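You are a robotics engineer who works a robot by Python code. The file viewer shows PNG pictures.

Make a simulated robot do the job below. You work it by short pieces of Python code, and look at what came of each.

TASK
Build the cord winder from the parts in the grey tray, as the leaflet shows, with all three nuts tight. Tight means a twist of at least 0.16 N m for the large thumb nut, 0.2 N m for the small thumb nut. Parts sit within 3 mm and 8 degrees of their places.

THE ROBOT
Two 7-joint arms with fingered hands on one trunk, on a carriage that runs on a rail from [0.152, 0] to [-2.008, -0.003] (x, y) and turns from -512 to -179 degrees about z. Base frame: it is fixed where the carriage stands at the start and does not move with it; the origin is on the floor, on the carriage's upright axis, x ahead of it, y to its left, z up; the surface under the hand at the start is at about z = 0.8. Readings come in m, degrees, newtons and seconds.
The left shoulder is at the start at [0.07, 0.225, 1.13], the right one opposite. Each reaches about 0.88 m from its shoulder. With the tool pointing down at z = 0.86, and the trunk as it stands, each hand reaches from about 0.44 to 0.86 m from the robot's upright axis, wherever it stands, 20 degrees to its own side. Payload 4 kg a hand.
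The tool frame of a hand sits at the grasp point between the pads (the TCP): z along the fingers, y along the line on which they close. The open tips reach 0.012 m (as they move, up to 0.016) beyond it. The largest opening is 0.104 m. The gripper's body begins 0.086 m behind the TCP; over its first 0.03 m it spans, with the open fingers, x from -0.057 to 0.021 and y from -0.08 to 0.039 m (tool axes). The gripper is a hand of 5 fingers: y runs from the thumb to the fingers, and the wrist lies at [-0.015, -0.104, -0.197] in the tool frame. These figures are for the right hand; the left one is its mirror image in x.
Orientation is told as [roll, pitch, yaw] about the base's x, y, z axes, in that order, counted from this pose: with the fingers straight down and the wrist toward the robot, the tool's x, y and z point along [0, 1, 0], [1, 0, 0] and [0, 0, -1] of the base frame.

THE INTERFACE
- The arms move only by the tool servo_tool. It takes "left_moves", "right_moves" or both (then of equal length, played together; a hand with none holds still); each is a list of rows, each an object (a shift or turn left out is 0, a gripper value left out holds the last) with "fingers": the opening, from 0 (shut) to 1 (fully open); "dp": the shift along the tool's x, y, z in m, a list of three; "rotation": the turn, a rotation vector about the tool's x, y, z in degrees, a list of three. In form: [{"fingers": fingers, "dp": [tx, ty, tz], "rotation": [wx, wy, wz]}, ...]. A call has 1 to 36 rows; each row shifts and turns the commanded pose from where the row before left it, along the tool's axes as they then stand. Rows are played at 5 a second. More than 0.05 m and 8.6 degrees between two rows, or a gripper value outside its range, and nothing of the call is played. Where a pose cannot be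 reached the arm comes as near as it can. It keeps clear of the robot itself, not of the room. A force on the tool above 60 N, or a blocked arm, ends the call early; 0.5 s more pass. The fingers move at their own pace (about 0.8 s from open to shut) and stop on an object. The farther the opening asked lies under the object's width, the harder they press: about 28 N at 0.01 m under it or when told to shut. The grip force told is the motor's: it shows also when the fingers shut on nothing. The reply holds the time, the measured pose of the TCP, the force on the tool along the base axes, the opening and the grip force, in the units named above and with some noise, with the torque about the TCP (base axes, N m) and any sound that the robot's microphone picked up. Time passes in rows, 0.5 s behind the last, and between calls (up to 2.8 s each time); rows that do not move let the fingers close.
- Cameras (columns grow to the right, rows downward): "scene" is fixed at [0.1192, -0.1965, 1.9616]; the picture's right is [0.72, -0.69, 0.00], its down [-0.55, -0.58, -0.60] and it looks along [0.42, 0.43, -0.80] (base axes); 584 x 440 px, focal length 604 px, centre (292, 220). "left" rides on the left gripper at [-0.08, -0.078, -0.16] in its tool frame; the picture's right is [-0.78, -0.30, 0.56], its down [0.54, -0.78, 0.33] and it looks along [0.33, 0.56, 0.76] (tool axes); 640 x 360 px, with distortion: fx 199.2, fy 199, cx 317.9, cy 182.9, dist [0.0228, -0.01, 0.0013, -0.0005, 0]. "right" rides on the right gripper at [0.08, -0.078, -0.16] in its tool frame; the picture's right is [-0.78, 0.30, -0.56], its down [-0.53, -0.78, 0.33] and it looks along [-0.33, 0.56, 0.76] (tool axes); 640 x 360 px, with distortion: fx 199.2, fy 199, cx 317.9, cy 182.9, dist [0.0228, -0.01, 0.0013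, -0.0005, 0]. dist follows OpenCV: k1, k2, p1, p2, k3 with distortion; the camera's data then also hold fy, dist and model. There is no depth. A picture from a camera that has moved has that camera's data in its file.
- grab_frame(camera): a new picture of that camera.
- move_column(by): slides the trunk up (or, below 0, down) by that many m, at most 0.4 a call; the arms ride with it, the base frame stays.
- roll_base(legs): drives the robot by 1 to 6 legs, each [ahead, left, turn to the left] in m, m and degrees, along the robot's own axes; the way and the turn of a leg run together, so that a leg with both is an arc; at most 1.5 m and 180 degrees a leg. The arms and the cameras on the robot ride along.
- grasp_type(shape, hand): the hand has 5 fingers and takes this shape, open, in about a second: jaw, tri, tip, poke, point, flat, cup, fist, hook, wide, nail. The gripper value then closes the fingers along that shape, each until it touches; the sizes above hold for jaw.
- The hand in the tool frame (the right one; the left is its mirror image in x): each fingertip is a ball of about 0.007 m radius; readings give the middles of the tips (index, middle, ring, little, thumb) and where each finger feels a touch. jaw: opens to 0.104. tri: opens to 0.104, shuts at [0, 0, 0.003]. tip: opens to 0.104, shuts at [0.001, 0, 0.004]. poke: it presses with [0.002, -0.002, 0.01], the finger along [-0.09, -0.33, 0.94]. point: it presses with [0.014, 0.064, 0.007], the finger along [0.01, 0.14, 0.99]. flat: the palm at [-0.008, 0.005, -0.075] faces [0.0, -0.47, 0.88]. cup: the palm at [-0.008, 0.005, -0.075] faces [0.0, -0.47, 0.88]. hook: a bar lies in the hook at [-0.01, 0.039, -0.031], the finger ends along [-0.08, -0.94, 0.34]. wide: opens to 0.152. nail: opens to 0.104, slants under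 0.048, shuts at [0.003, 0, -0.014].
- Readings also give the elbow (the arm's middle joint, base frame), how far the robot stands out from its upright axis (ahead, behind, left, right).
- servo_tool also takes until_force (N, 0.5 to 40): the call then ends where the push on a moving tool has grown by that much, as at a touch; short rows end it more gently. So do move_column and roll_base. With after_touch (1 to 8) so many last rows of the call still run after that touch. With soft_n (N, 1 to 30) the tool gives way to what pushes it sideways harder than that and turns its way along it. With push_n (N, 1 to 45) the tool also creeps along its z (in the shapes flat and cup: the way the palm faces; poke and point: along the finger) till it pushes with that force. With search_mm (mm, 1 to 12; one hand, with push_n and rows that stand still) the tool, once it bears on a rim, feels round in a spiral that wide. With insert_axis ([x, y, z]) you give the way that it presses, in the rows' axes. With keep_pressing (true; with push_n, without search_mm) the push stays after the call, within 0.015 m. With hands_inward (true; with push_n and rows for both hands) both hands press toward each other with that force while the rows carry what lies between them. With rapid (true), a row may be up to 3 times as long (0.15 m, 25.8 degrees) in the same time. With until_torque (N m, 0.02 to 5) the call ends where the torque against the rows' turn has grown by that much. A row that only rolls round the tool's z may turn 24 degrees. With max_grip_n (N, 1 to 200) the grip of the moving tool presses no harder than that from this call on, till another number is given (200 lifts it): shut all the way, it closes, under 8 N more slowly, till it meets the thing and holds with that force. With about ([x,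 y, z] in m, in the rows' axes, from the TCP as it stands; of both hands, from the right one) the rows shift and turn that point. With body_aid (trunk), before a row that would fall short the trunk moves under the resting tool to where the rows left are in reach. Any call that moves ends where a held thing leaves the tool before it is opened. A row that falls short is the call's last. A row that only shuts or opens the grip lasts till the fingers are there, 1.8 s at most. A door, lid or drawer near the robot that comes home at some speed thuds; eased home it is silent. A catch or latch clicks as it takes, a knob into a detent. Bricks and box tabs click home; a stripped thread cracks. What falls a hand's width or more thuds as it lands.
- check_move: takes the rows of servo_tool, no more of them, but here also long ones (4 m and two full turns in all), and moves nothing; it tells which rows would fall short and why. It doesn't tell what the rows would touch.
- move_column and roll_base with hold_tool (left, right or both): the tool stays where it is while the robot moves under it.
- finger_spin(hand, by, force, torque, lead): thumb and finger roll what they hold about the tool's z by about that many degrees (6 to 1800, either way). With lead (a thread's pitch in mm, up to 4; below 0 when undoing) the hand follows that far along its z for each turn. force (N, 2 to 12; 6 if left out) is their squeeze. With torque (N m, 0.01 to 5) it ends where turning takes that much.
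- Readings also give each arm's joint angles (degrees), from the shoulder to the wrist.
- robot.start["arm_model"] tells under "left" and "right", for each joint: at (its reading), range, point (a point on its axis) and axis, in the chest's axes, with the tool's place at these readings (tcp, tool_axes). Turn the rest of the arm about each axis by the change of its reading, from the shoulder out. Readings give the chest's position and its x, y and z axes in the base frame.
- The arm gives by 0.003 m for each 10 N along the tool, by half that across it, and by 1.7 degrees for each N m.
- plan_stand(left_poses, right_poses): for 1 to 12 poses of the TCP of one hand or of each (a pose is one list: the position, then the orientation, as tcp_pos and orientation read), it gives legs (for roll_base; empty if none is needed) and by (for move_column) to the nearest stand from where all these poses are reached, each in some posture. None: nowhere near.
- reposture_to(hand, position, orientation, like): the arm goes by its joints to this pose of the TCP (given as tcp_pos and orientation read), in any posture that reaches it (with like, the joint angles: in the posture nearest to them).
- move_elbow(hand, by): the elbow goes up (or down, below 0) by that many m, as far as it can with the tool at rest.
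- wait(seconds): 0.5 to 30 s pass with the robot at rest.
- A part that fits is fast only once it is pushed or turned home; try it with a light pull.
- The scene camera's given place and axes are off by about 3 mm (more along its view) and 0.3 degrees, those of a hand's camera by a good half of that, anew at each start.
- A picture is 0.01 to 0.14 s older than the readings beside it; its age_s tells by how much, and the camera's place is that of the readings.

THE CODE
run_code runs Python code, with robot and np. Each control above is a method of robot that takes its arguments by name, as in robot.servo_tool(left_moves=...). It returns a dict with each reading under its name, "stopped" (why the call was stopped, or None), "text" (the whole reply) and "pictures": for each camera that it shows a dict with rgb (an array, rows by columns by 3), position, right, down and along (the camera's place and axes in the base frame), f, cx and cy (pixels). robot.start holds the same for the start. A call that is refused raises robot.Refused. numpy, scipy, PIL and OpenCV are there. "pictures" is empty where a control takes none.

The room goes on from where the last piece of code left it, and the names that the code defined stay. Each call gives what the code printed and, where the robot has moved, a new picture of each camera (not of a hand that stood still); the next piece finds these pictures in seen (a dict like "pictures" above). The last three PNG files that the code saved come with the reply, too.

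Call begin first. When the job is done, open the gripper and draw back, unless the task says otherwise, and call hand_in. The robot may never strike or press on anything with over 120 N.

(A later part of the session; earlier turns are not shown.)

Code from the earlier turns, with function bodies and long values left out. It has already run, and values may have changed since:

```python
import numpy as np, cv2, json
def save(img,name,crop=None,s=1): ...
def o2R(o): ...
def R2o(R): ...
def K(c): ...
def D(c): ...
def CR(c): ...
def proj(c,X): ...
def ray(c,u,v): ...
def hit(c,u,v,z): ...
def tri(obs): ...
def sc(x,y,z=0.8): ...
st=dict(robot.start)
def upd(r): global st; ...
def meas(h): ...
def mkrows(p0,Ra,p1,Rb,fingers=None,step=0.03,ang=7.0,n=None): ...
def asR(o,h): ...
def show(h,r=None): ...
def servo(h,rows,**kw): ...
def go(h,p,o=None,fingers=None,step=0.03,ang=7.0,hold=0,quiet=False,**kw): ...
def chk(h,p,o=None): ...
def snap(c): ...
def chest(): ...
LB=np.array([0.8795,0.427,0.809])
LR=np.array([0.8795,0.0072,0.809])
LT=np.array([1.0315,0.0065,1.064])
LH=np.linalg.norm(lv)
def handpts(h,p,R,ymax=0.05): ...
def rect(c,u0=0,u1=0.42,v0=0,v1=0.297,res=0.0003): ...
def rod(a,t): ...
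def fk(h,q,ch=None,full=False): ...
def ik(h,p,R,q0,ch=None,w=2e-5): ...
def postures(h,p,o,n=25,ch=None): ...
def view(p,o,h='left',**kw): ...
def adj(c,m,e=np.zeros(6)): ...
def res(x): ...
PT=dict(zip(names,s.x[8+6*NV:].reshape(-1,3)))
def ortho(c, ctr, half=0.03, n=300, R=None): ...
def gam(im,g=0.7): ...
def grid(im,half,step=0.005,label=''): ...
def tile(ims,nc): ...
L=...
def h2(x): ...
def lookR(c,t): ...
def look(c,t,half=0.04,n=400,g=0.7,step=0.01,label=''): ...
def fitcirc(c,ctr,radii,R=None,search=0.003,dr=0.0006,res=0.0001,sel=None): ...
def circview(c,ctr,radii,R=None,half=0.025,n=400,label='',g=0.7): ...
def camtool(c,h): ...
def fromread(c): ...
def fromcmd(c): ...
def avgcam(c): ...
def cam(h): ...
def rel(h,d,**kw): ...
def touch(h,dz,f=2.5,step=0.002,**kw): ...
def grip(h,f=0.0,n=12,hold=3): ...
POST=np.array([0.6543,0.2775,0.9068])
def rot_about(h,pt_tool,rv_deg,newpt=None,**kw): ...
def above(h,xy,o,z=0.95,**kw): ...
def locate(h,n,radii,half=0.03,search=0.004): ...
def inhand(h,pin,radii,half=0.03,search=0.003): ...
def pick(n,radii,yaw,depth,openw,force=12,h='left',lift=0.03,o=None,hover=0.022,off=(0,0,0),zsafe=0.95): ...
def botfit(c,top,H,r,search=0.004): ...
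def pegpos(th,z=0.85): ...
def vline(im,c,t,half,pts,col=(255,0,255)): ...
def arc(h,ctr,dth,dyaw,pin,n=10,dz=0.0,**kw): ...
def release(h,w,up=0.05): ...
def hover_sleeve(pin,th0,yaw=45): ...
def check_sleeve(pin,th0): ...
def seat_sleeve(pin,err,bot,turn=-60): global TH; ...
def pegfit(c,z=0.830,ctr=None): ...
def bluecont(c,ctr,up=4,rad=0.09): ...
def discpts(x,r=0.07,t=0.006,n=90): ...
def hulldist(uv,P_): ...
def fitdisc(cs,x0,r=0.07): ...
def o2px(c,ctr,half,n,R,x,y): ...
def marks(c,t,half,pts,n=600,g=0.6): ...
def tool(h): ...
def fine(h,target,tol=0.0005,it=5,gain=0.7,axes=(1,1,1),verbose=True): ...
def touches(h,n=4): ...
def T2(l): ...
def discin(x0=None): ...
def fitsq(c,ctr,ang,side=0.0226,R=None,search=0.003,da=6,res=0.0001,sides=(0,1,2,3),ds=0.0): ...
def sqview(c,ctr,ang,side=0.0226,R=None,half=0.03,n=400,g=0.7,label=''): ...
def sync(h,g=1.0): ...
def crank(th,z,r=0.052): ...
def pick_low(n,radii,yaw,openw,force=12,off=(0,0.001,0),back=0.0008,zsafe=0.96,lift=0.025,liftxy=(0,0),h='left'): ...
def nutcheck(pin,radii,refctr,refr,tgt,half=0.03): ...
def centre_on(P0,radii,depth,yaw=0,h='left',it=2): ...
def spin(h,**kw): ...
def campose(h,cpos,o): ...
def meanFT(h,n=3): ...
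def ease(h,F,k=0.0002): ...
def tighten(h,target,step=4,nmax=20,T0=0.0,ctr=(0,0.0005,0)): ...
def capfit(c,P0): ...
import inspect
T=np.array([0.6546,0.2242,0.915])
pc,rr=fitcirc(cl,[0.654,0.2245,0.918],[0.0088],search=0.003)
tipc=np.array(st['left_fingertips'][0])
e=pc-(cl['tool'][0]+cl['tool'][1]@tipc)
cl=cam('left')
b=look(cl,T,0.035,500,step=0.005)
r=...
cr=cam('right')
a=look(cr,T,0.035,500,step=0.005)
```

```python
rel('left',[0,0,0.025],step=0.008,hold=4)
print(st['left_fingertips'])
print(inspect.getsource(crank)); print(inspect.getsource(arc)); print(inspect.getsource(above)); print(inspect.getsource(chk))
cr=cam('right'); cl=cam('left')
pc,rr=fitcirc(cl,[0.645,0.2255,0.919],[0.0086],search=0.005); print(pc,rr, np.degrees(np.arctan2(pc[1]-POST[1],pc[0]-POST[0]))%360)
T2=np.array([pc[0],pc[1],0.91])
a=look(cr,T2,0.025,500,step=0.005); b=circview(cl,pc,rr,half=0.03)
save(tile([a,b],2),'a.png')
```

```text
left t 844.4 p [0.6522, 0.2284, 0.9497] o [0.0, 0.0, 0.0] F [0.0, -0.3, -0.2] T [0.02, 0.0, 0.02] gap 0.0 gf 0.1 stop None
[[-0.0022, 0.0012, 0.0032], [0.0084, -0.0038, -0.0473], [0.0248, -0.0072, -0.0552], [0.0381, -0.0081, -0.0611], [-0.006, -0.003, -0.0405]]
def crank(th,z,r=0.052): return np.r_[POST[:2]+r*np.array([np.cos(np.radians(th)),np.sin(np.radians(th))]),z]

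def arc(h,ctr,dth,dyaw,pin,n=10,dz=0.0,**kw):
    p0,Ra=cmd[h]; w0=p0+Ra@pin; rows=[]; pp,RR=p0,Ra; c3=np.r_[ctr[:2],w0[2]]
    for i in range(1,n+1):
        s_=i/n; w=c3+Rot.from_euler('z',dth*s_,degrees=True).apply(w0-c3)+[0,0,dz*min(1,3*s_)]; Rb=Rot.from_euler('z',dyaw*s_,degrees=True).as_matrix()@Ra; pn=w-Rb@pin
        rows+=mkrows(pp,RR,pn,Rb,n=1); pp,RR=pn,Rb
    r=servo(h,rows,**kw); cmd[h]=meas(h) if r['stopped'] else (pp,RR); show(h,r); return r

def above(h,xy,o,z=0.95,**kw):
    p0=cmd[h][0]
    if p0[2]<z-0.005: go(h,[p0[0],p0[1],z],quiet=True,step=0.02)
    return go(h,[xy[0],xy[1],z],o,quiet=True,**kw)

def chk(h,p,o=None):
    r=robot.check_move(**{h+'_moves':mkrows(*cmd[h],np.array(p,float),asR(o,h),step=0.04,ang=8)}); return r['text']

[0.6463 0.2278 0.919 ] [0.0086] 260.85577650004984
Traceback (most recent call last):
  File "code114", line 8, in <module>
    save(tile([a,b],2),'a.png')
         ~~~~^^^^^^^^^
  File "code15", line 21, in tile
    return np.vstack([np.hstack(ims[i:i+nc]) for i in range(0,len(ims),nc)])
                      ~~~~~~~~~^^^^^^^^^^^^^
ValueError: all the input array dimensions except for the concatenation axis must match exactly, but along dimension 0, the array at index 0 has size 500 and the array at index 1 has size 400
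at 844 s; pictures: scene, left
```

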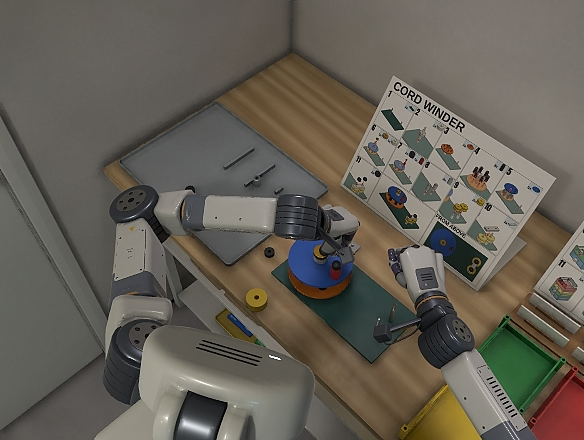

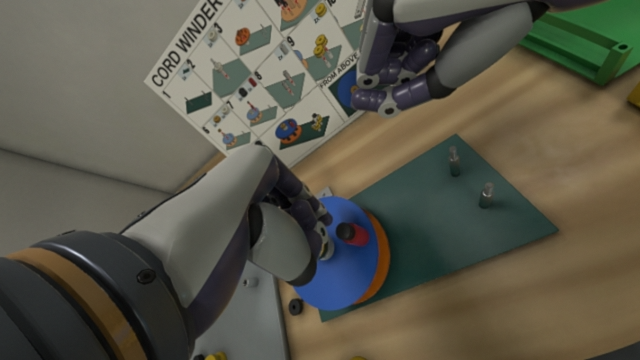

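```python
a=look(cr,T2,0.025,400,step=0.005); b=circview(cl,pc,rr,half=0.03)
save(tile([a,b],2),'a.png')
import os; print(os.getcwd(), sorted(os.listdir('.')))
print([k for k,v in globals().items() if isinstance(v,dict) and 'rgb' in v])
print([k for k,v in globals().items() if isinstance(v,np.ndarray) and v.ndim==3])
```

```text
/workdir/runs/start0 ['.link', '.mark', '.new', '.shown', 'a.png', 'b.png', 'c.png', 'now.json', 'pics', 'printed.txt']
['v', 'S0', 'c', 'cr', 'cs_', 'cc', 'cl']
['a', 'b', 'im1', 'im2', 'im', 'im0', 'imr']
at 844 s; pictures: a.png
```

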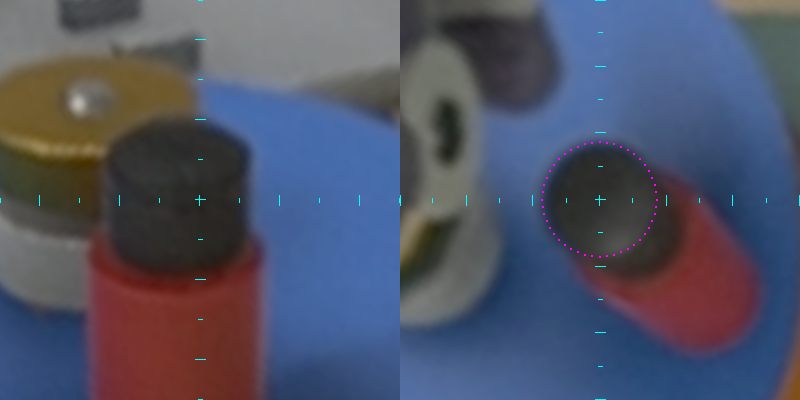

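```python
rel('right',[0.0,-0.04,0.0],quiet=True)
Rp=o2R([-5,-20,-90]); print(Rp@np.array([0.09,-0.33,0.94]))
tipc=np.array([-0.002,0.001,0.003])
capxy=np.array([0.6452,0.2268])
Pp=np.r_[capxy,0.95]-Rp@tipc
print(chk('left',Pp,Rp))
```

```text
[ 0.0077 -0.0129 -1.0002]
every row is in reach
left fingertips at the last pose, as now bent (base frame): [[0.646, 0.226, 0.95], [0.661, 0.248, 0.994], [0.678, 0.253, 0.999], [0.691, 0.256, 1.004], [0.646, 0.245, 0.99]]
at 845 s; pictures: scene, right
```

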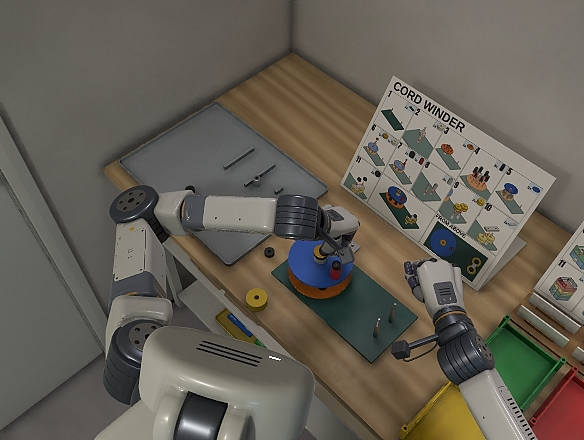

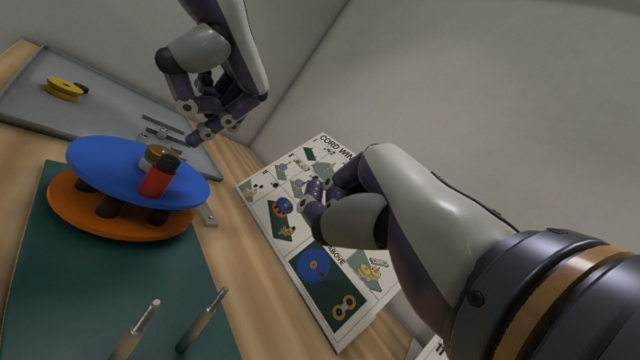

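```python
go('left',Pp,Rp,hold=3)
rel('left',[0,0,-0.014],step=0.005,until_force=3,hold=2)
cr=cam('right'); cl=cam('left')
pc,rr=fitcirc(cl,np.r_[capxy,0.9195],[0.0086],search=0.004); tw=cl['tool'][0]+cl['tool'][1]@np.array(st['left_fingertips'][0]); print(pc,rr,tw)
T2=np.r_[capxy,0.92]
a=look(cr,T2,0.03,400,step=0.005); b=look(cl,T2,0.03,400,step=0.005)
save(tile([a,b,circview(cl,pc,rr,half=0.03)],3),'a.png')
```

```text
left t 848.7 p [0.6466, 0.2276, 0.952] o [-5.2, -20.3, -89.9] F [0.1, -0.1, -0.5] T [0.0, 0.0, 0.02] gap 0.0 gf 0.0 stop None
left t 849.9 p [0.6475, 0.2276, 0.9363] o [-5.3, -20.0, -89.9] F [-0.4, 1.0, 0.0] T [0.0, -0.01, 0.03] gap 0.0 gf 0.1 stop None
[0.6469 0.2241 0.9195] [0.0084] [0.6446 0.2256 0.934 ]
at 850 s; pictures: scene, left, a.png
```

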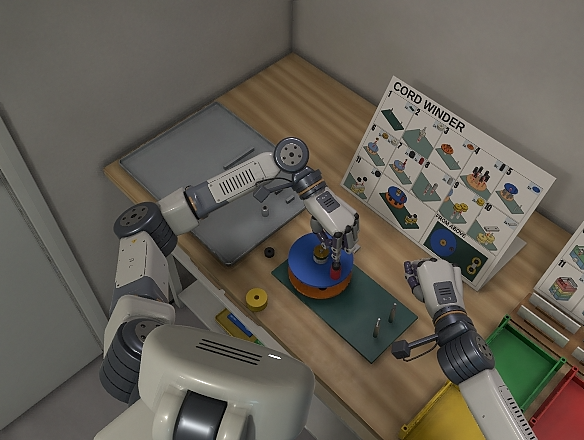

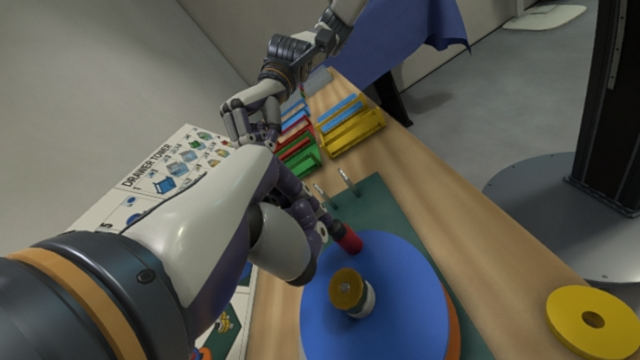

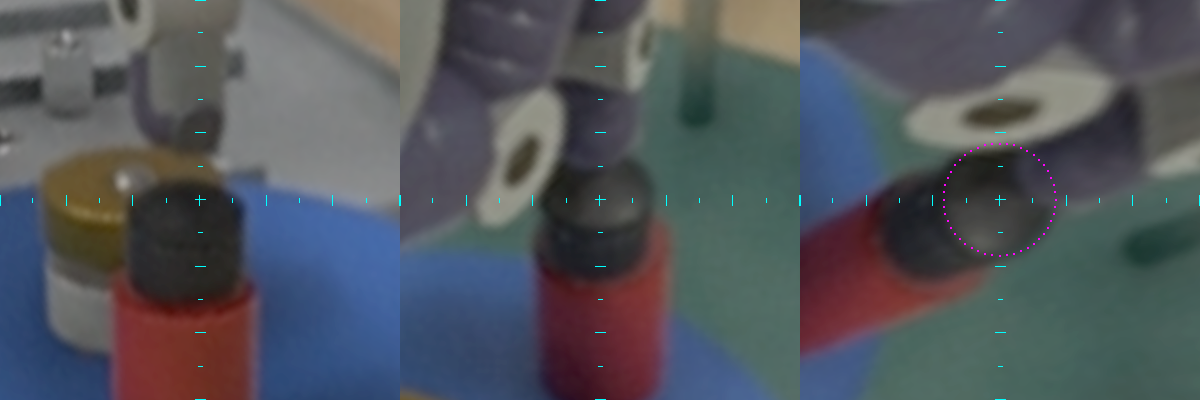

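```python
rel('left',[0.0012,-0.0006,0],quiet=True)
r=touch('left',0.012,f=2.5,step=0.002)
def ex(r): return [l for l in r['text'].split('\n') if 'sound' in l or 'touch' in l or 'click' in l or 'heard' in l]
print(ex(r))
for i in range(10):
    r=rel('left',[0,0,-0.001],hold=3); print(r['left_fingertips'][0],ex(r))
    if r['left_ft_force'][2]>15 or np.linalg.norm(np.array(r['left_fingertips'][0])-tipc)>0.005: break
cr=cam('right'); cl=cam('left')
a=look(cr,T2,0.03,400,step=0.005); b=look(cl,T2,0.03,400,step=0.005)
save(tile([a,b],2),'a.png')
```

```text
left t 852.3 p [0.6491, 0.226, 0.9293] o [-5.3, -20.1, -89.9] F [0.6, -0.5, 0.8] T [0.02, 0.03, 0.01] gap 0.0 gf 0.0 stop stopped in row 6 (left hand): the force on the tool changed by as much as was asked; the commanded pose now lies on the row's line, as far along as the tool got
['left_touch: [[-0.0019, -0.0015, 0.0095], -, -, -, -]']
left t 853.5 p [0.6492, 0.2264, 0.929] o [-5.3, -20.2, -89.9] F [0.4, 0.3, 2.0] T [-0.01, 0.0, -0.02] gap 0.0 gf 0.2 stop None
[-0.0018, 0.0018, 0.0039] ['left_touch: [[-0.0019, 0.0026, 0.0107], -, -, -, -]']
left t 854.4 p [0.6489, 0.226, 0.929] o [-5.2, -20.2, -89.9] F [0.3, -1.2, 3.7] T [-0.02, 0.0, -0.03] gap 0.0 gf 0.0 stop None
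[-0.0021, -0.0003, 0.0025] ['left_touch: [[-0.0015, 0.003, 0.0105], -, -, -, -]']
left t 855.3 p [0.6492, 0.2263, 0.9288] o [-5.2, -20.3, -89.9] F [-1.0, -0.6, 5.8] T [-0.06, 0.01, -0.01] gap 0.0 gf 0.0 stop None
[-0.0022, 0.0011, 0.0031] ['left_touch: [[-0.0013, 0.0048, 0.0089], -, -, -, -]']
left t 856.6 p [0.649, 0.2259, 0.9288] o [-5.2, -20.3, -89.9] F [-0.9, -1.0, 6.2] T [0.02, 0.01, -0.04] gap 0.0 gf 0.1 stop None
[-0.0024, -0.0003, 0.0029] ['left_touch: [[-0.0013, 0.0024, 0.0099], -, -, -, -]']
left t 857.8 p [0.6488, 0.2267, 0.9286] o [-5.1, -20.4, -90.0] F [-0.3, -2.4, 9.7] T [-0.04, 0.0, -0.02] gap 0.0 gf 0.1 stop None
[-0.0017, -0.0017, 0.0025] ['left_touch: [[-0.0007, 0.0023, 0.0096], -, -, -, -]']
left t 859.1 p [0.6487, 0.227, 0.9286] o [-5.1, -20.4, -89.9] F [-0.5, -3.3, 8.9] T [-0.1, 0.03, -0.01] gap 0.0 gf 0.0 stop None
[-0.0013, 0.0003, 0.0025] ['left_touch: [[-0.0022, 0.0025, 0.0107], -, -, -, -]']
left t 860.0 p [0.6495, 0.2286, 0.9225] o [-5.3, -20.2, -89.8] F [0.1, 0.9, 0.8] T [0.02, -0.01, -0.02] gap 0.0 gf 0.0 stop None
[-0.0041, -0.0067, -0.0002] ['left_touch: [[-0.0023, -0.0015, 0.0044], -, -, -, -]']
at 860 s; pictures: scene, left, a.png
```

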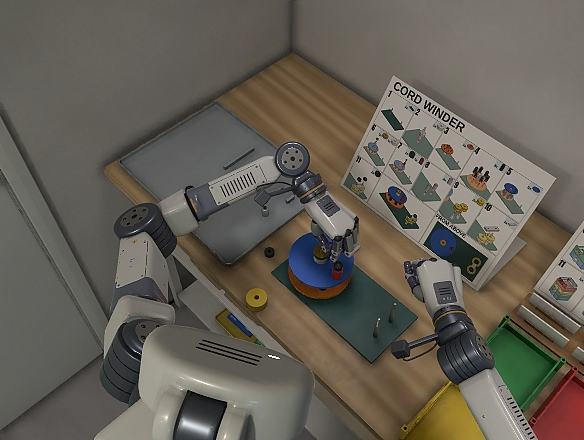

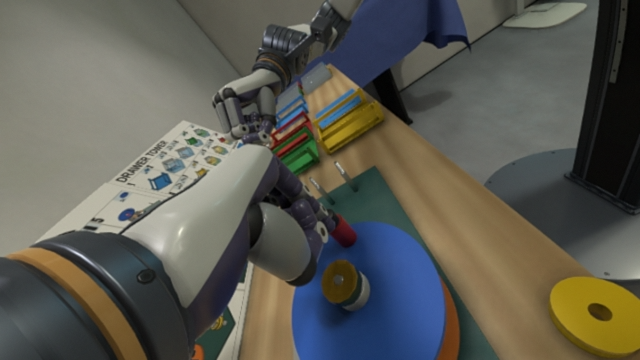

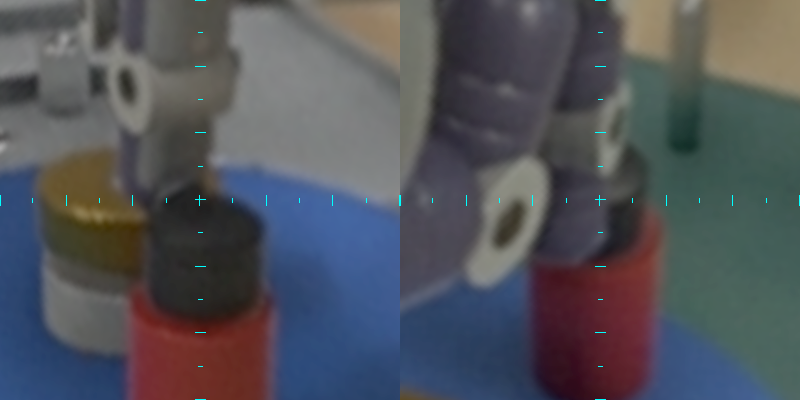

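```python
rel('left',[0,0.002,0.0],quiet=True); rel('left',[0,0,0.03],step=0.006,hold=3)
cr=cam('right'); cl=cam('left')
pc,rr=fitcirc(cl,np.r_[0.649,0.225,0.9195],[0.0086],search=0.005); print(pc,rr)
T3=np.r_[pc[:2],0.91]
a=look(cr,T3,0.025,400,step=0.005); b=look(cl,T3,0.025,400,step=0.005)
save(tile([a,b,circview(cl,pc,rr,half=0.03)],3),'a.png')
print(sorted(os.listdir('pics'))[:20], len(os.listdir('pics')))
```

```text
left t 862.6 p [0.6493, 0.2295, 0.9514] o [-5.3, -20.1, -89.9] F [-0.1, -0.2, -0.9] T [0.02, -0.04, 0.03] gap 0.0 gf 0.0 stop None
[0.6492 0.224  0.9195] [0.0086]
['000_left.json', '000_left.png', '000_right.json', '000_right.png', '000_scene.json', '000_scene.png', '001_left.json', '001_left.png', '001_right.json', '001_right.png', '001_scene.json', '001_scene.png', '006_left.json', '006_left.png', '006_right.json', '006_right.png', '006_scene.json', '006_scene.png', '009_left.json', '009_left.png'] 1282
at 863 s; pictures: scene, left, a.png
```

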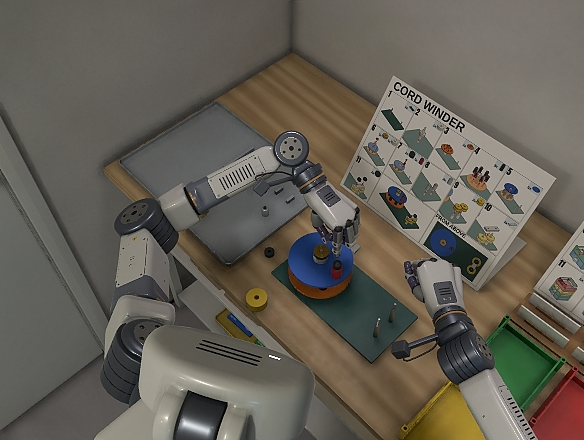

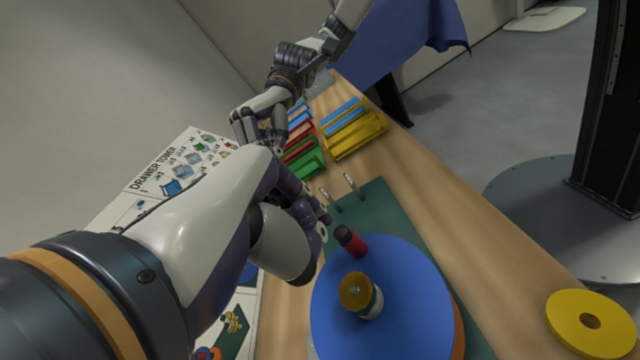

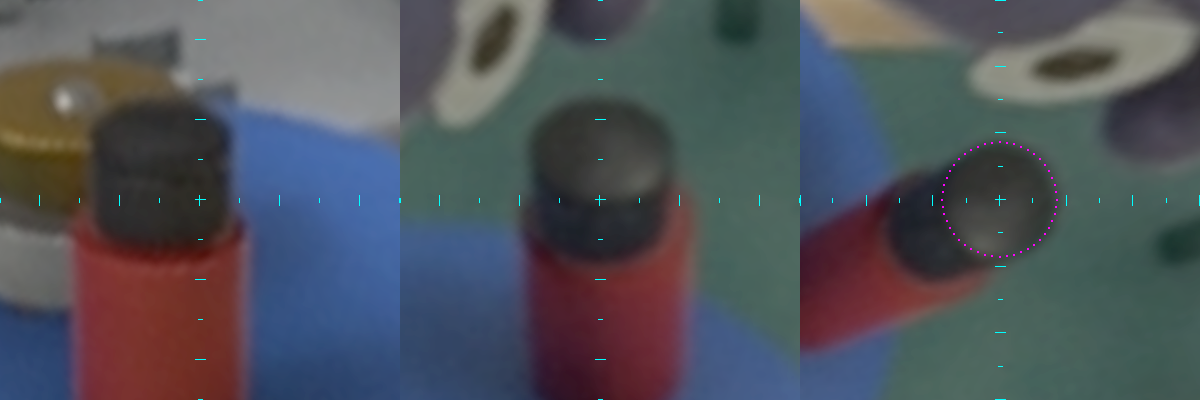

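```python
import json,glob
from PIL import Image
print(LB,LR,LT,LH,L)
def loadpic(p):
    d=json.load(open(p)); d={k:(np.array(v) if isinstance(v,list) else v) for k,v in d.items()}; d['rgb']=np.array(Image.open(p[:-5]+'.png').convert('RGB')); return d
sc=snap('scene')
```

```text
[0.8795 0.427  0.809 ] [0.8795 0.0072 0.809 ] [1.0315 0.0065 1.064 ] 0.2968661146038733 [('w1', 7), ('w2', 7), ('brass', 7), ('nut1', 7), ('nut2', 3), ('red', 4), ('s6', 2), ('s2', 7), ('sp1', 6), ('sp2', 4), ('ro2', 2), ('hub', 6), ('post', 2), ('br1', 4), ('pB', 1), ('post', 1)]
at 863 s; pictures: none, as the robot has not moved
```

```python
up_=(LT-LR)/np.linalg.norm(LT-LR); nrm=np.cross(up_,[0,1,0]); RL=np.stack([up_,np.array([0,1.,0]),nrm],1)
def leafhit(c,u,v):
    d=ray(c,u,v); t=((LB-c['position'])@nrm)/(d@nrm); return c['position']+t*d
P7=leafhit(sc,396,162); print(P7)
cand=[]
for p in glob.glob('pics/*_left.json')+glob.glob('pics/*_right.json'):
    d=json.load(open(p)); pos=np.array(d['position']); v=P7-pos; dist=np.linalg.norm(v); v/=dist
    if v@np.array(d['along'])<0.4: continue
    d2={k:(np.array(x) if isinstance(x,list) else x) for k,x in d.items()}
    uv=proj(d2,[P7,P7+0.01*up_,P7+[0,0.01,0]])
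    if not(30<uv[0,0]<610 and 30<uv[0,1]<330): continue
    A=abs(np.linalg.det(np.stack([uv[1]-uv[0],uv[2]-uv[0]])))
    cand.append((A,p,uv[0].round()))
cand.sort(key=lambda x:-x[0]); print(cand[:12])
ims=[]; last=None
for A,p,uv in cand:
    if last is not None and np.linalg.norm(uv-last)<3: continue
    last=uv; ims.append(ortho(loadpic(p),P7,0.055,440,RL))
    if len(ims)==6: break
save(tile(ims,3),'a.png')
```

```text
[0.9487 0.3211 0.9251]
[(np.float64(107.90972370980556), 'pics/025_left.json', array([385., 129.])), (np.float64(107.90972370980556), 'pics/024_left.json', array([385., 129.])), (np.float64(84.0280146765022), 'pics/744_left.json', array([145., 328.])), (np.float64(77.0065471929901), 'pics/010_right.json', array([128.,  63.])), (np.float64(77.0065471929901), 'pics/009_right.json', array([128.,  63.])), (np.float64(71.85270021796538), 'pics/022_left.json', array([411., 210.])), (np.float64(58.966643464653025), 'pics/633_left.json', array([159., 211.])), (np.float64(58.966643464653025), 'pics/635_left.json', array([159., 211.])), (np.float64(58.26575817561032), 'pics/637_left.json', array([159., 209.])), (np.float64(58.26575817561032), 'pics/639_left.json', array([159., 209.])), (np.float64(58.19770643905718), 'pics/615_left.json', array([151., 212.])), (np.float64(58.19770643905718), 'pics/617_left.json', array([151., 212.]))]
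at 863 s; pictures: a.png
```

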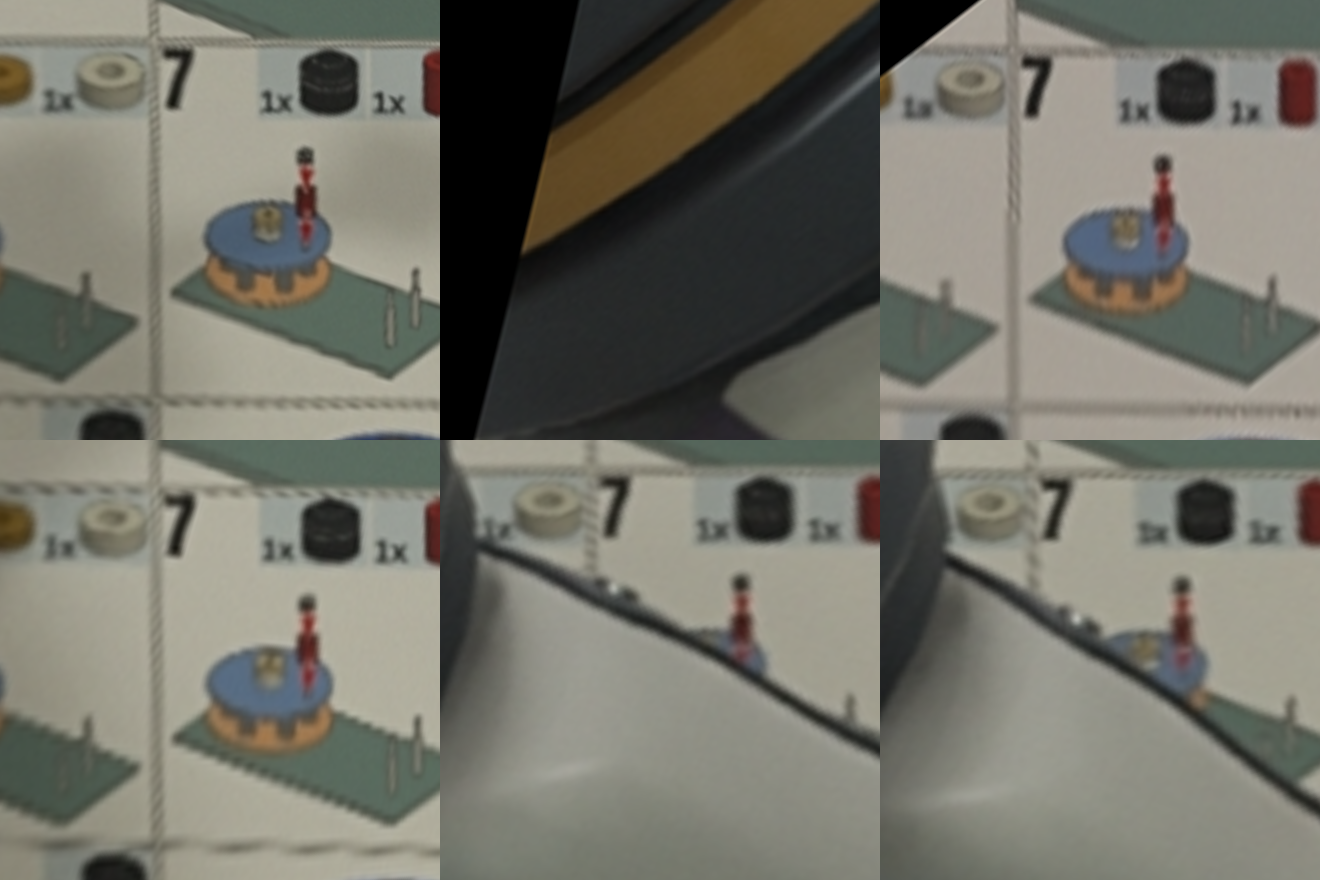

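```python
go('left',[0.648,0.226,0.955],[0,0,0],quiet=True)
upd(robot.grasp_type(shape='tip',hand='left')); servo('left',[{'fingers':0.034/0.104}]+[{}]*3)
c,p_,rr=centre_on([0.6475,0.2255,0.918],[0.0087],0.0,yaw=0)
cr=cam('right'); T3=np.r_[p_[:2],0.915]
a=look(cr,T3,0.03,400,step=0.005)
save(tile([a,circview(c,p_,rr,half=0.03)],2),'a.png'); print(p_,c['tool'][0])
```

```text
sync [-0.3  2.2  0.3]
centre err [  1.5   1.8 -10.8] [-0.  -0.1  0. ]
centre err [-0.1  0.6 -1.4] [-0.1 -0.1 -0. ]
final [-0.2  0.7  1.3]
[0.6485 0.2271 0.918 ] [0.6478 0.2273 0.9193]
at 873 s; pictures: scene, left, a.png
```

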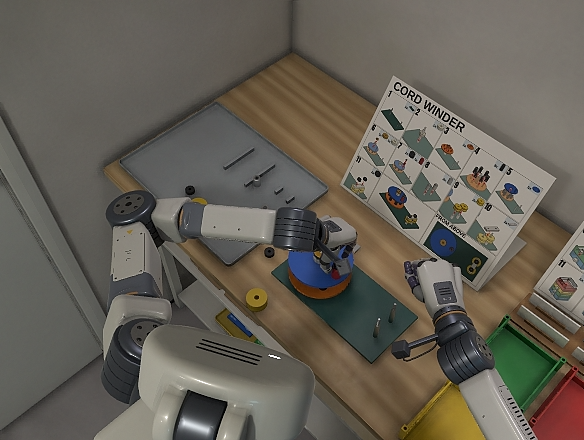

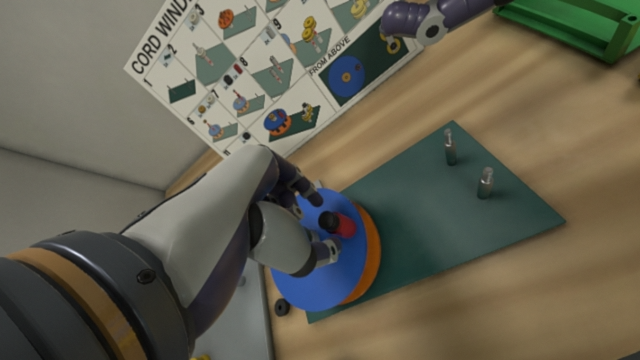

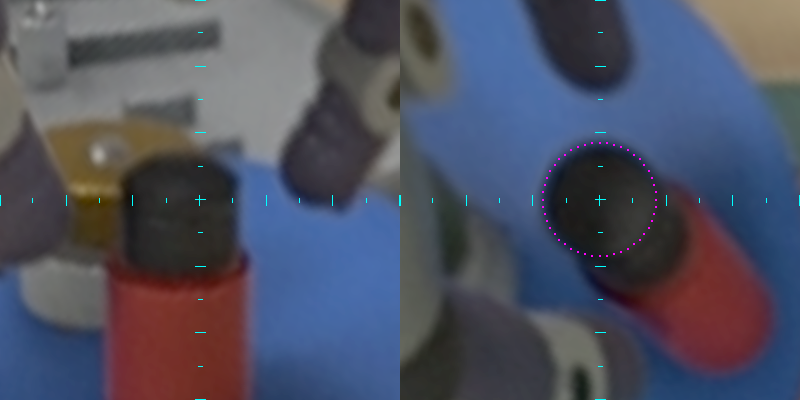

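```python
rel('left',[0,0,-0.002],quiet=True)
grip('left',0.0,8)
print(meanFT('left',2))
for i in range(3):
    r=rel('left',[0,0,0.001],hold=4); print(ex(r))
    if r['left_ft_force'][2]<-3: break
cr=cam('right'); a=look(cr,T3,0.03,400,step=0.005); save(a,'a.png')
```

```text
left t 875.7 p [0.6479, 0.2274, 0.9176] o [0.0, -0.2, 0.0] F [-0.2, 0.2, 0.4] T [-0.01, 0.0, 0.02] gap 0.0108 gf 8.2 stop None
[[-0.0014, 0.0116, 0.0046], [0.0083, -0.0032, -0.057], [0.0249, -0.0057, -0.0644], [0.037, -0.0067, -0.0689], [0.0, -0.0145, 0.0024]] [('left_touch', [[-0.0016, 0.0078, 0.0045], None, None, None, [-0.0021, -0.009, 0.0016]])]
(array([ 0.45,  0.65, -0.25]), array([ 0.01 , -0.02 , -0.015]))
left t 878.6 p [0.648, 0.2276, 0.9182] o [0.0, -0.2, 0.0] F [0.6, 1.0, 0.1] T [-0.01, 0.04, -0.02] gap 0.0108 gf 8.4 stop None
['left_touch: [[-0.0028, 0.0084, 0.0036], -, -, -, [-0.002, -0.0093, 0.0018]]']
left t 880.2 p [0.6499, 0.2274, 0.9177] o [0.0, -0.1, 0.0] F [0.6, 1.0, -0.3] T [-0.04, -0.01, 0.01] gap 0.0108 gf 8.7 stop None
['left_touch: [[-0.002, 0.008, 0.0029], -, -, -, [-0.002, -0.0095, 0.0016]]']
left t 881.3 p [0.6484, 0.227, 0.9192] o [0.0, -0.1, 0.0] F [0.0, 2.8, -2.8] T [0.04, 0.0, 0.03] gap 0.0107 gf 7.7 stop None
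['left_touch: [[-0.0023, 0.0076, 0.003], -, -, -, [-0.0019, -0.0089, 0.0021]]']
at 881 s; pictures: scene, left, a.png
```

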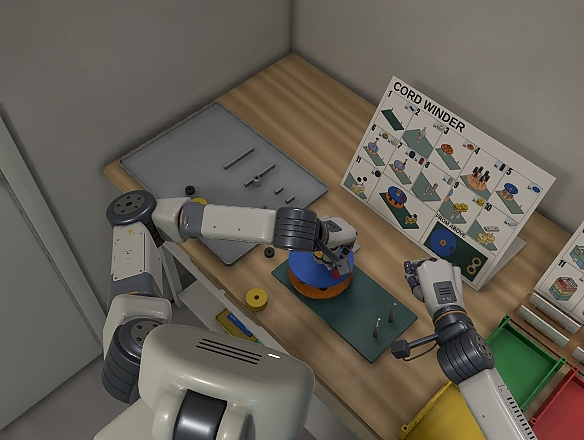

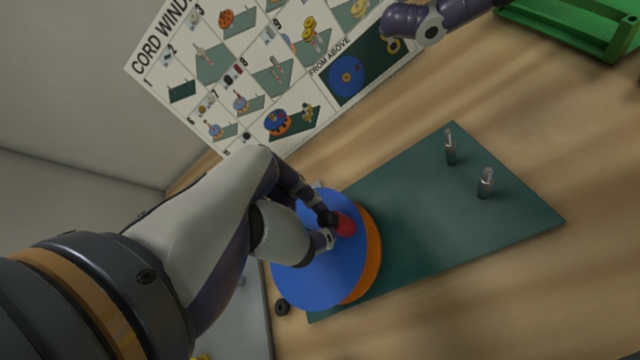

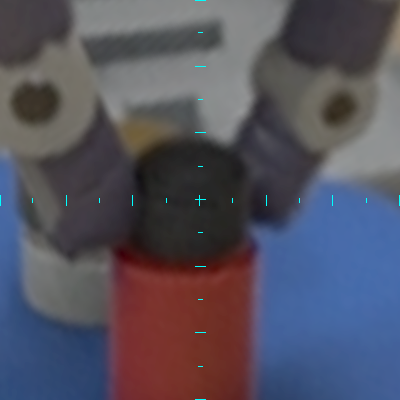

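```python
rel('left',[0,0.0007,0.0],hold=4); print(meanFT('left',2))
rel('left',[0,0.0003,0.001],hold=4); print(meanFT('left',2))
cr=cam('right'); a=look(cr,T3,0.03,400,step=0.005)
rel('left',[0,-0.001,-0.004],step=0.001,hold=3,until_force=8)
cr=cam('right'); b=look(cr,T3,0.03,400,step=0.005); save(tile([a,b],2),'a.png')
```

```text
left t 882.4 p [0.6496, 0.2277, 0.9187] o [-0.1, -0.1, 0.0] F [-0.5, 1.4, -1.9] T [0.02, 0.02, 0.01] gap 0.0107 gf 8.1 stop None
(array([ 0.  ,  2.3 , -2.05]), array([ 0.   ,  0.005, -0.005]))
left t 885.1 p [0.6486, 0.2272, 0.9205] o [-0.1, -0.1, 0.0] F [0.1, 1.5, -2.6] T [0.0, -0.03, 0.03] gap 0.0103 gf 8.0 stop None
(array([-0.2 ,  1.55, -2.8 ]), array([ 0.025, -0.005,  0.005]))
left t 888.5 p [0.6494, 0.2275, 0.9189] o [-0.1, -0.1, 0.0] F [0.1, 1.1, -0.7] T [0.02, -0.01, -0.01] gap 0.0103 gf 7.9 stop None
at 889 s; pictures: scene, a.png
```

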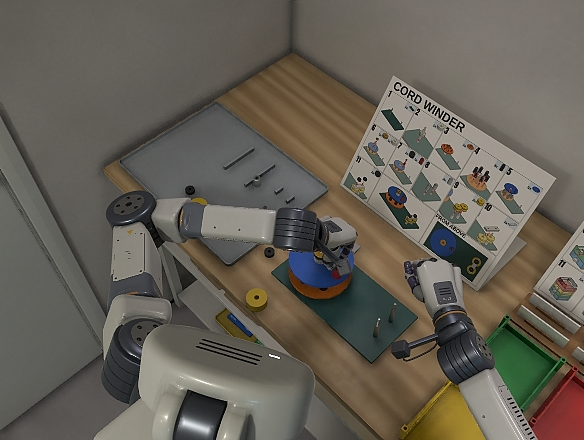

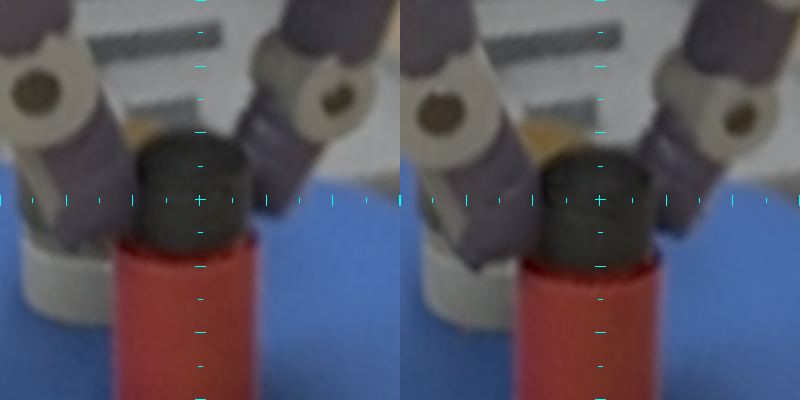

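```python
rel('left',[0.0062,-0.0005,-0.0005],step=0.0015,hold=3)
release('left',0.036,up=0.04)
cr=cam('right'); cl=cam('left')
pc,rr=fitcirc(cl,np.r_[0.6545,0.226,0.918],[0.0086],search=0.005); pn,rn=fitcirc(cl,np.r_[POST[:2],0.899],[0.0148],search=0.004); print(pc,rr,pn,rn)
a=look(cr,[0.654,0.26,0.86],0.09,600,step=0.01); b=circview(cl,pc,rr,half=0.08)
save(a,'a.png'); save(b,'b.png')
```

```text
left t 890.2 p [0.6544, 0.2264, 0.917] o [0.0, -0.1, 0.0] F [-0.5, 2.0, -1.2] T [-0.01, -0.02, 0.02] gap 0.0107 gf 8.3 stop None
[0.6546 0.2257 0.918 ] [0.0086] [0.6531 0.2735 0.899 ] [0.015]
at 893 s; pictures: scene, left, a.png, b.png
```

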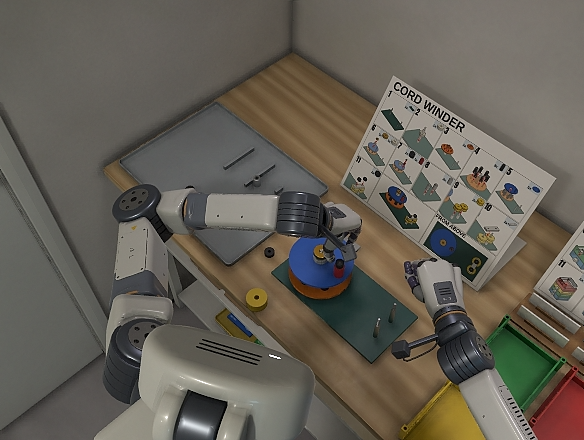

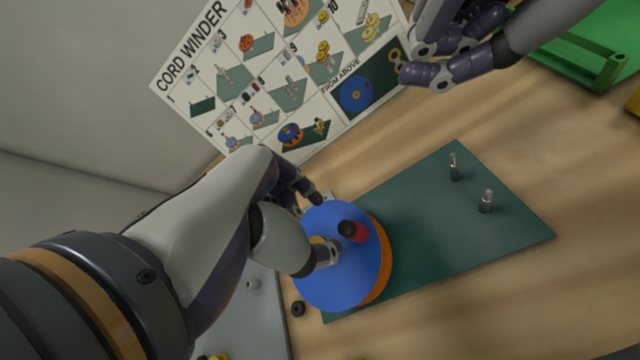

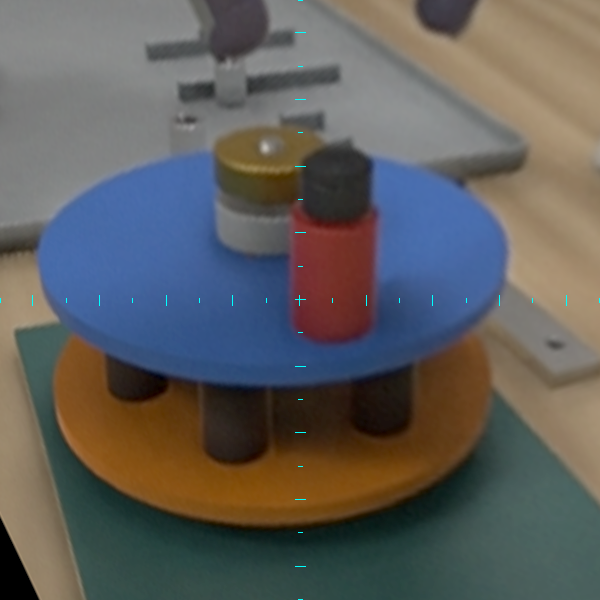

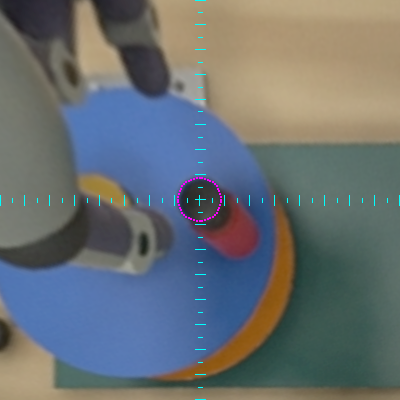

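```python
oR=[0,-45,70]; camoff=o2R(oR)@np.array([0.08,-0.078,-0.16]); Pr=np.array([0.66,-0.11,1.0])-camoff; print(Pr)
print(chk('right',Pr,oR))
print(postures if False else '')
cr0=cam('right')
a=look(cr0,[0.6545,0.092,0.85],0.06,600,step=0.01); save(a,'a.png')
```

```text
[0.7927 0.0208 0.942 ]
every row is in reach
right fingertips at the last pose, as now bent (base frame): [[0.772, -0.021, 0.978], [0.786, -0.028, 0.978], [0.798, -0.039, 0.979], [0.808, -0.045, 0.982], [0.773, 0.025, 0.968]]
at 893 s; pictures: scene, a.png
```

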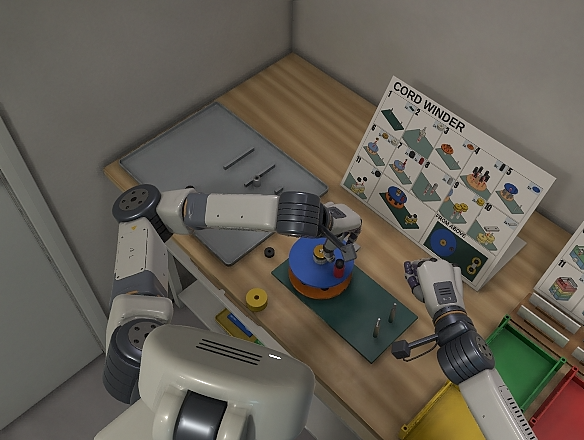

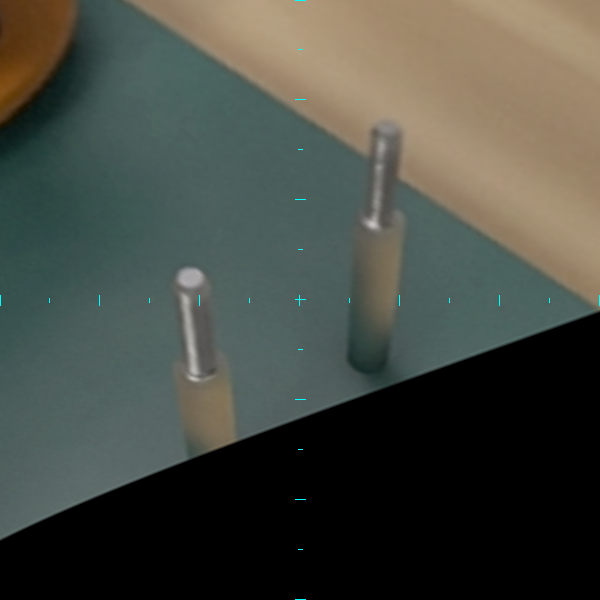

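```python
go('right',Pr,oR,hold=2)
cr=cam('right'); cl=cam('left')
a=look(cr,[0.6545,0.092,0.85],0.06,600,step=0.01); b=look(cl,[0.6545,0.092,0.85],0.06,600,step=0.01); save(tile([a,b],2),'a.png')
print(cr['position'],cl['position'],cr0['position'])
CA=[cr0,cr,cl]
```

```text
right t 894.6 p [0.79, 0.0179, 0.9411] o [0.1, -45.0, 69.5] F [0.7, 0.5, -0.3] T [-0.03, -0.02, -0.02] gap 0.0 gf 0.2 stop None
[ 0.6563 -0.1119  0.9994] [0.5785 0.1477 1.1175] [ 0.5568 -0.0012  1.0234]
at 895 s; pictures: scene, right, a.png
```

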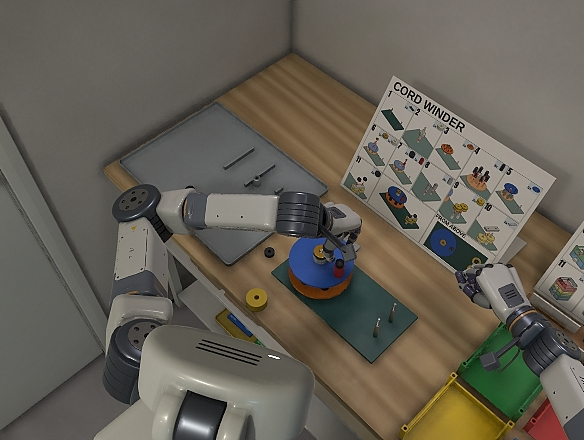

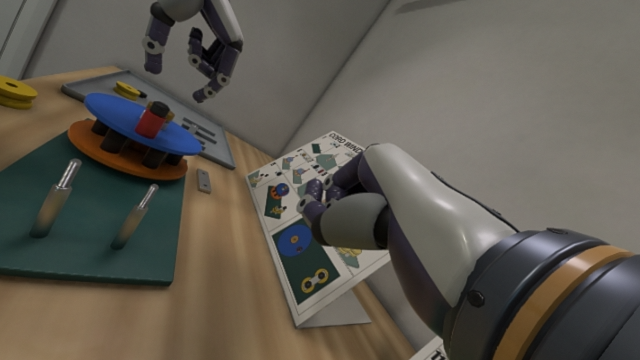

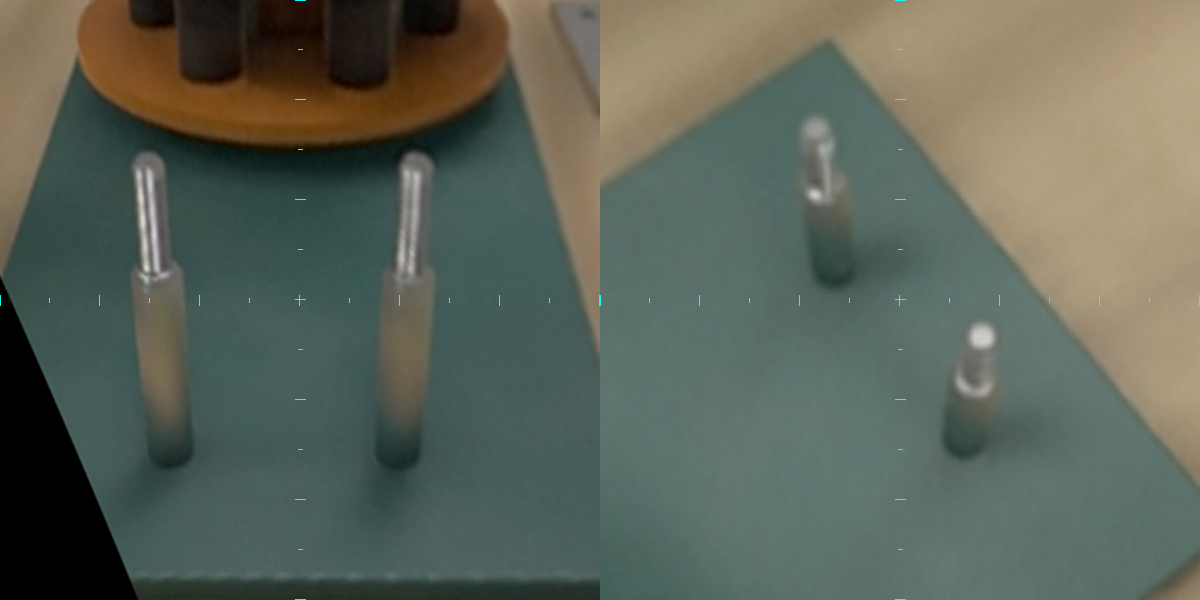

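```python
def luv(c,t,half,n,x,y):
    R=lookR(c,t); s=2*half/n; X=np.array(t)-(y-(n-1)/2)*s*R[:,0]-(x-(n-1)/2)*s*R[:,1]; u,v=proj(c,X)[0]; return (c,u,v)
t=[0.6545,0.092,0.85]
for nm,p0,p1,p2 in [('Atop',(191,278),(147,160),(382,335)),('Btop',(387,130),(417,160),(216,130)),('Ash',(202,370),(155,272),(373,381)),('Bsh',(378,220),(409,275),(225,187))]:
    print(nm,tri([luv(cr0,t,0.06,600,*p0),luv(cr,t,0.06,600,*p1),luv(cl,t,0.06,600,*p2)]))
print(PT)
```

```text
Atop (array([0.6283, 0.0909, 0.8827]), [[2.4, -1.1], [3.7, 1.0], [2.8, 2.6]])
Btop (array([0.6779, 0.0915, 0.8823]), [[1.4, -1.6], [2.3, 0.8], [2.0, 1.9]])
Ash (array([0.628 , 0.0912, 0.8567]), [[2.5, -2.5], [3.2, 1.3], [2.9, 2.1]])
Bsh (array([0.6777, 0.0914, 0.8569]), [[1.3, -0.9], [2.5, 0.3], [1.7, 1.8]])
{'A': array([0.5805, 0.3561, 0.8115]), 'B': array([0.7297, 0.3569, 0.808 ]), 'D': array([0.7296, 0.0574, 0.8105]), 'LBL': array([0.8823, 0.4269, 0.8051]), 'LBR': array([0.873 , 0.009 , 0.8069]), 'LTL': array([1.0266, 0.4259, 1.067 ]), 'br1': array([0.7631, 0.3292, 0.8101]), 'br2': array([0.7658, 0.2795, 0.8097]), 'brass': array([0.4997, 0.7097, 0.8135]), 'hub': array([0.7526, 0.7831, 0.8588]), 'nut1': array([0.5943, 0.667 , 0.8196]), 'nut2': array([0.6129, 0.3976, 0.8158]), 'pB': array([0.6795, 0.0919, 0.8846]), 'post': array([0.6543, 0.2775, 0.9068]), 'red': array([0.6159, 0.4574, 0.8379]), 'ro1': array([0.5735, 0.6084, 0.8284]), 'ro2': array([0.5099, 0.3251, 0.8259]), 's1': array([0.6942, 0.6305, 0.847 ]), 's2': array([0.6394, 0.6142, 0.8475]), 's3': array([0.7143, 0.5224, 0.8475]), 's5': array([0.5718, 0.446 , 0.8449]), 's6': array([0.5223, 0.3797, 0.8435]), 'sp1': array([0.7307, 0.5726, 0.8316]), 'sp2': array([0.6838, 0.4895, 0.8305]), 'w1': array([0.61  , 0.806 , 0.8195]), 'w2': array([0.4995, 0.797 , 0.8135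]), 's4': array([0.4966, 0.5932, 0.8435]), 'cap': array([0.7576, 0.3884, 0.8093])}
at 895 s; pictures: none, as the robot has not moved
```

```python
h='left'
above(h,PT['sp2'],[0,0,0],z=0.965,fingers=0.034/0.104); sync(h,0.5)
go(h,PT['sp2']+[0,0,0.025],[0,0,0],hold=3,step=0.02,quiet=True)
p_,im0,c=locate(h,'sp2',[0.0087,0.0052]); print(c['tool'][0])
pb=botfit(c,p_,0.0245,0.0087); print('bottom',pb)
save(tile([im0,look(c,p_-[0,0,0.01],0.03,400,step=0.005)],2),'a.png')
```

```text
sync [-0.2 -2.  -0.2]
sp2 seen [0.6837 0.4906 0.8305] [0.0085, 0.0054] shift [-0.1  1.1  0. ] tool-cmd [ 0.4 -1.1 -0. ]
[0.6842 0.4885 0.8555]
bottom [0.683  0.4888 0.806 ]
at 899 s; pictures: scene, left, a.png
```

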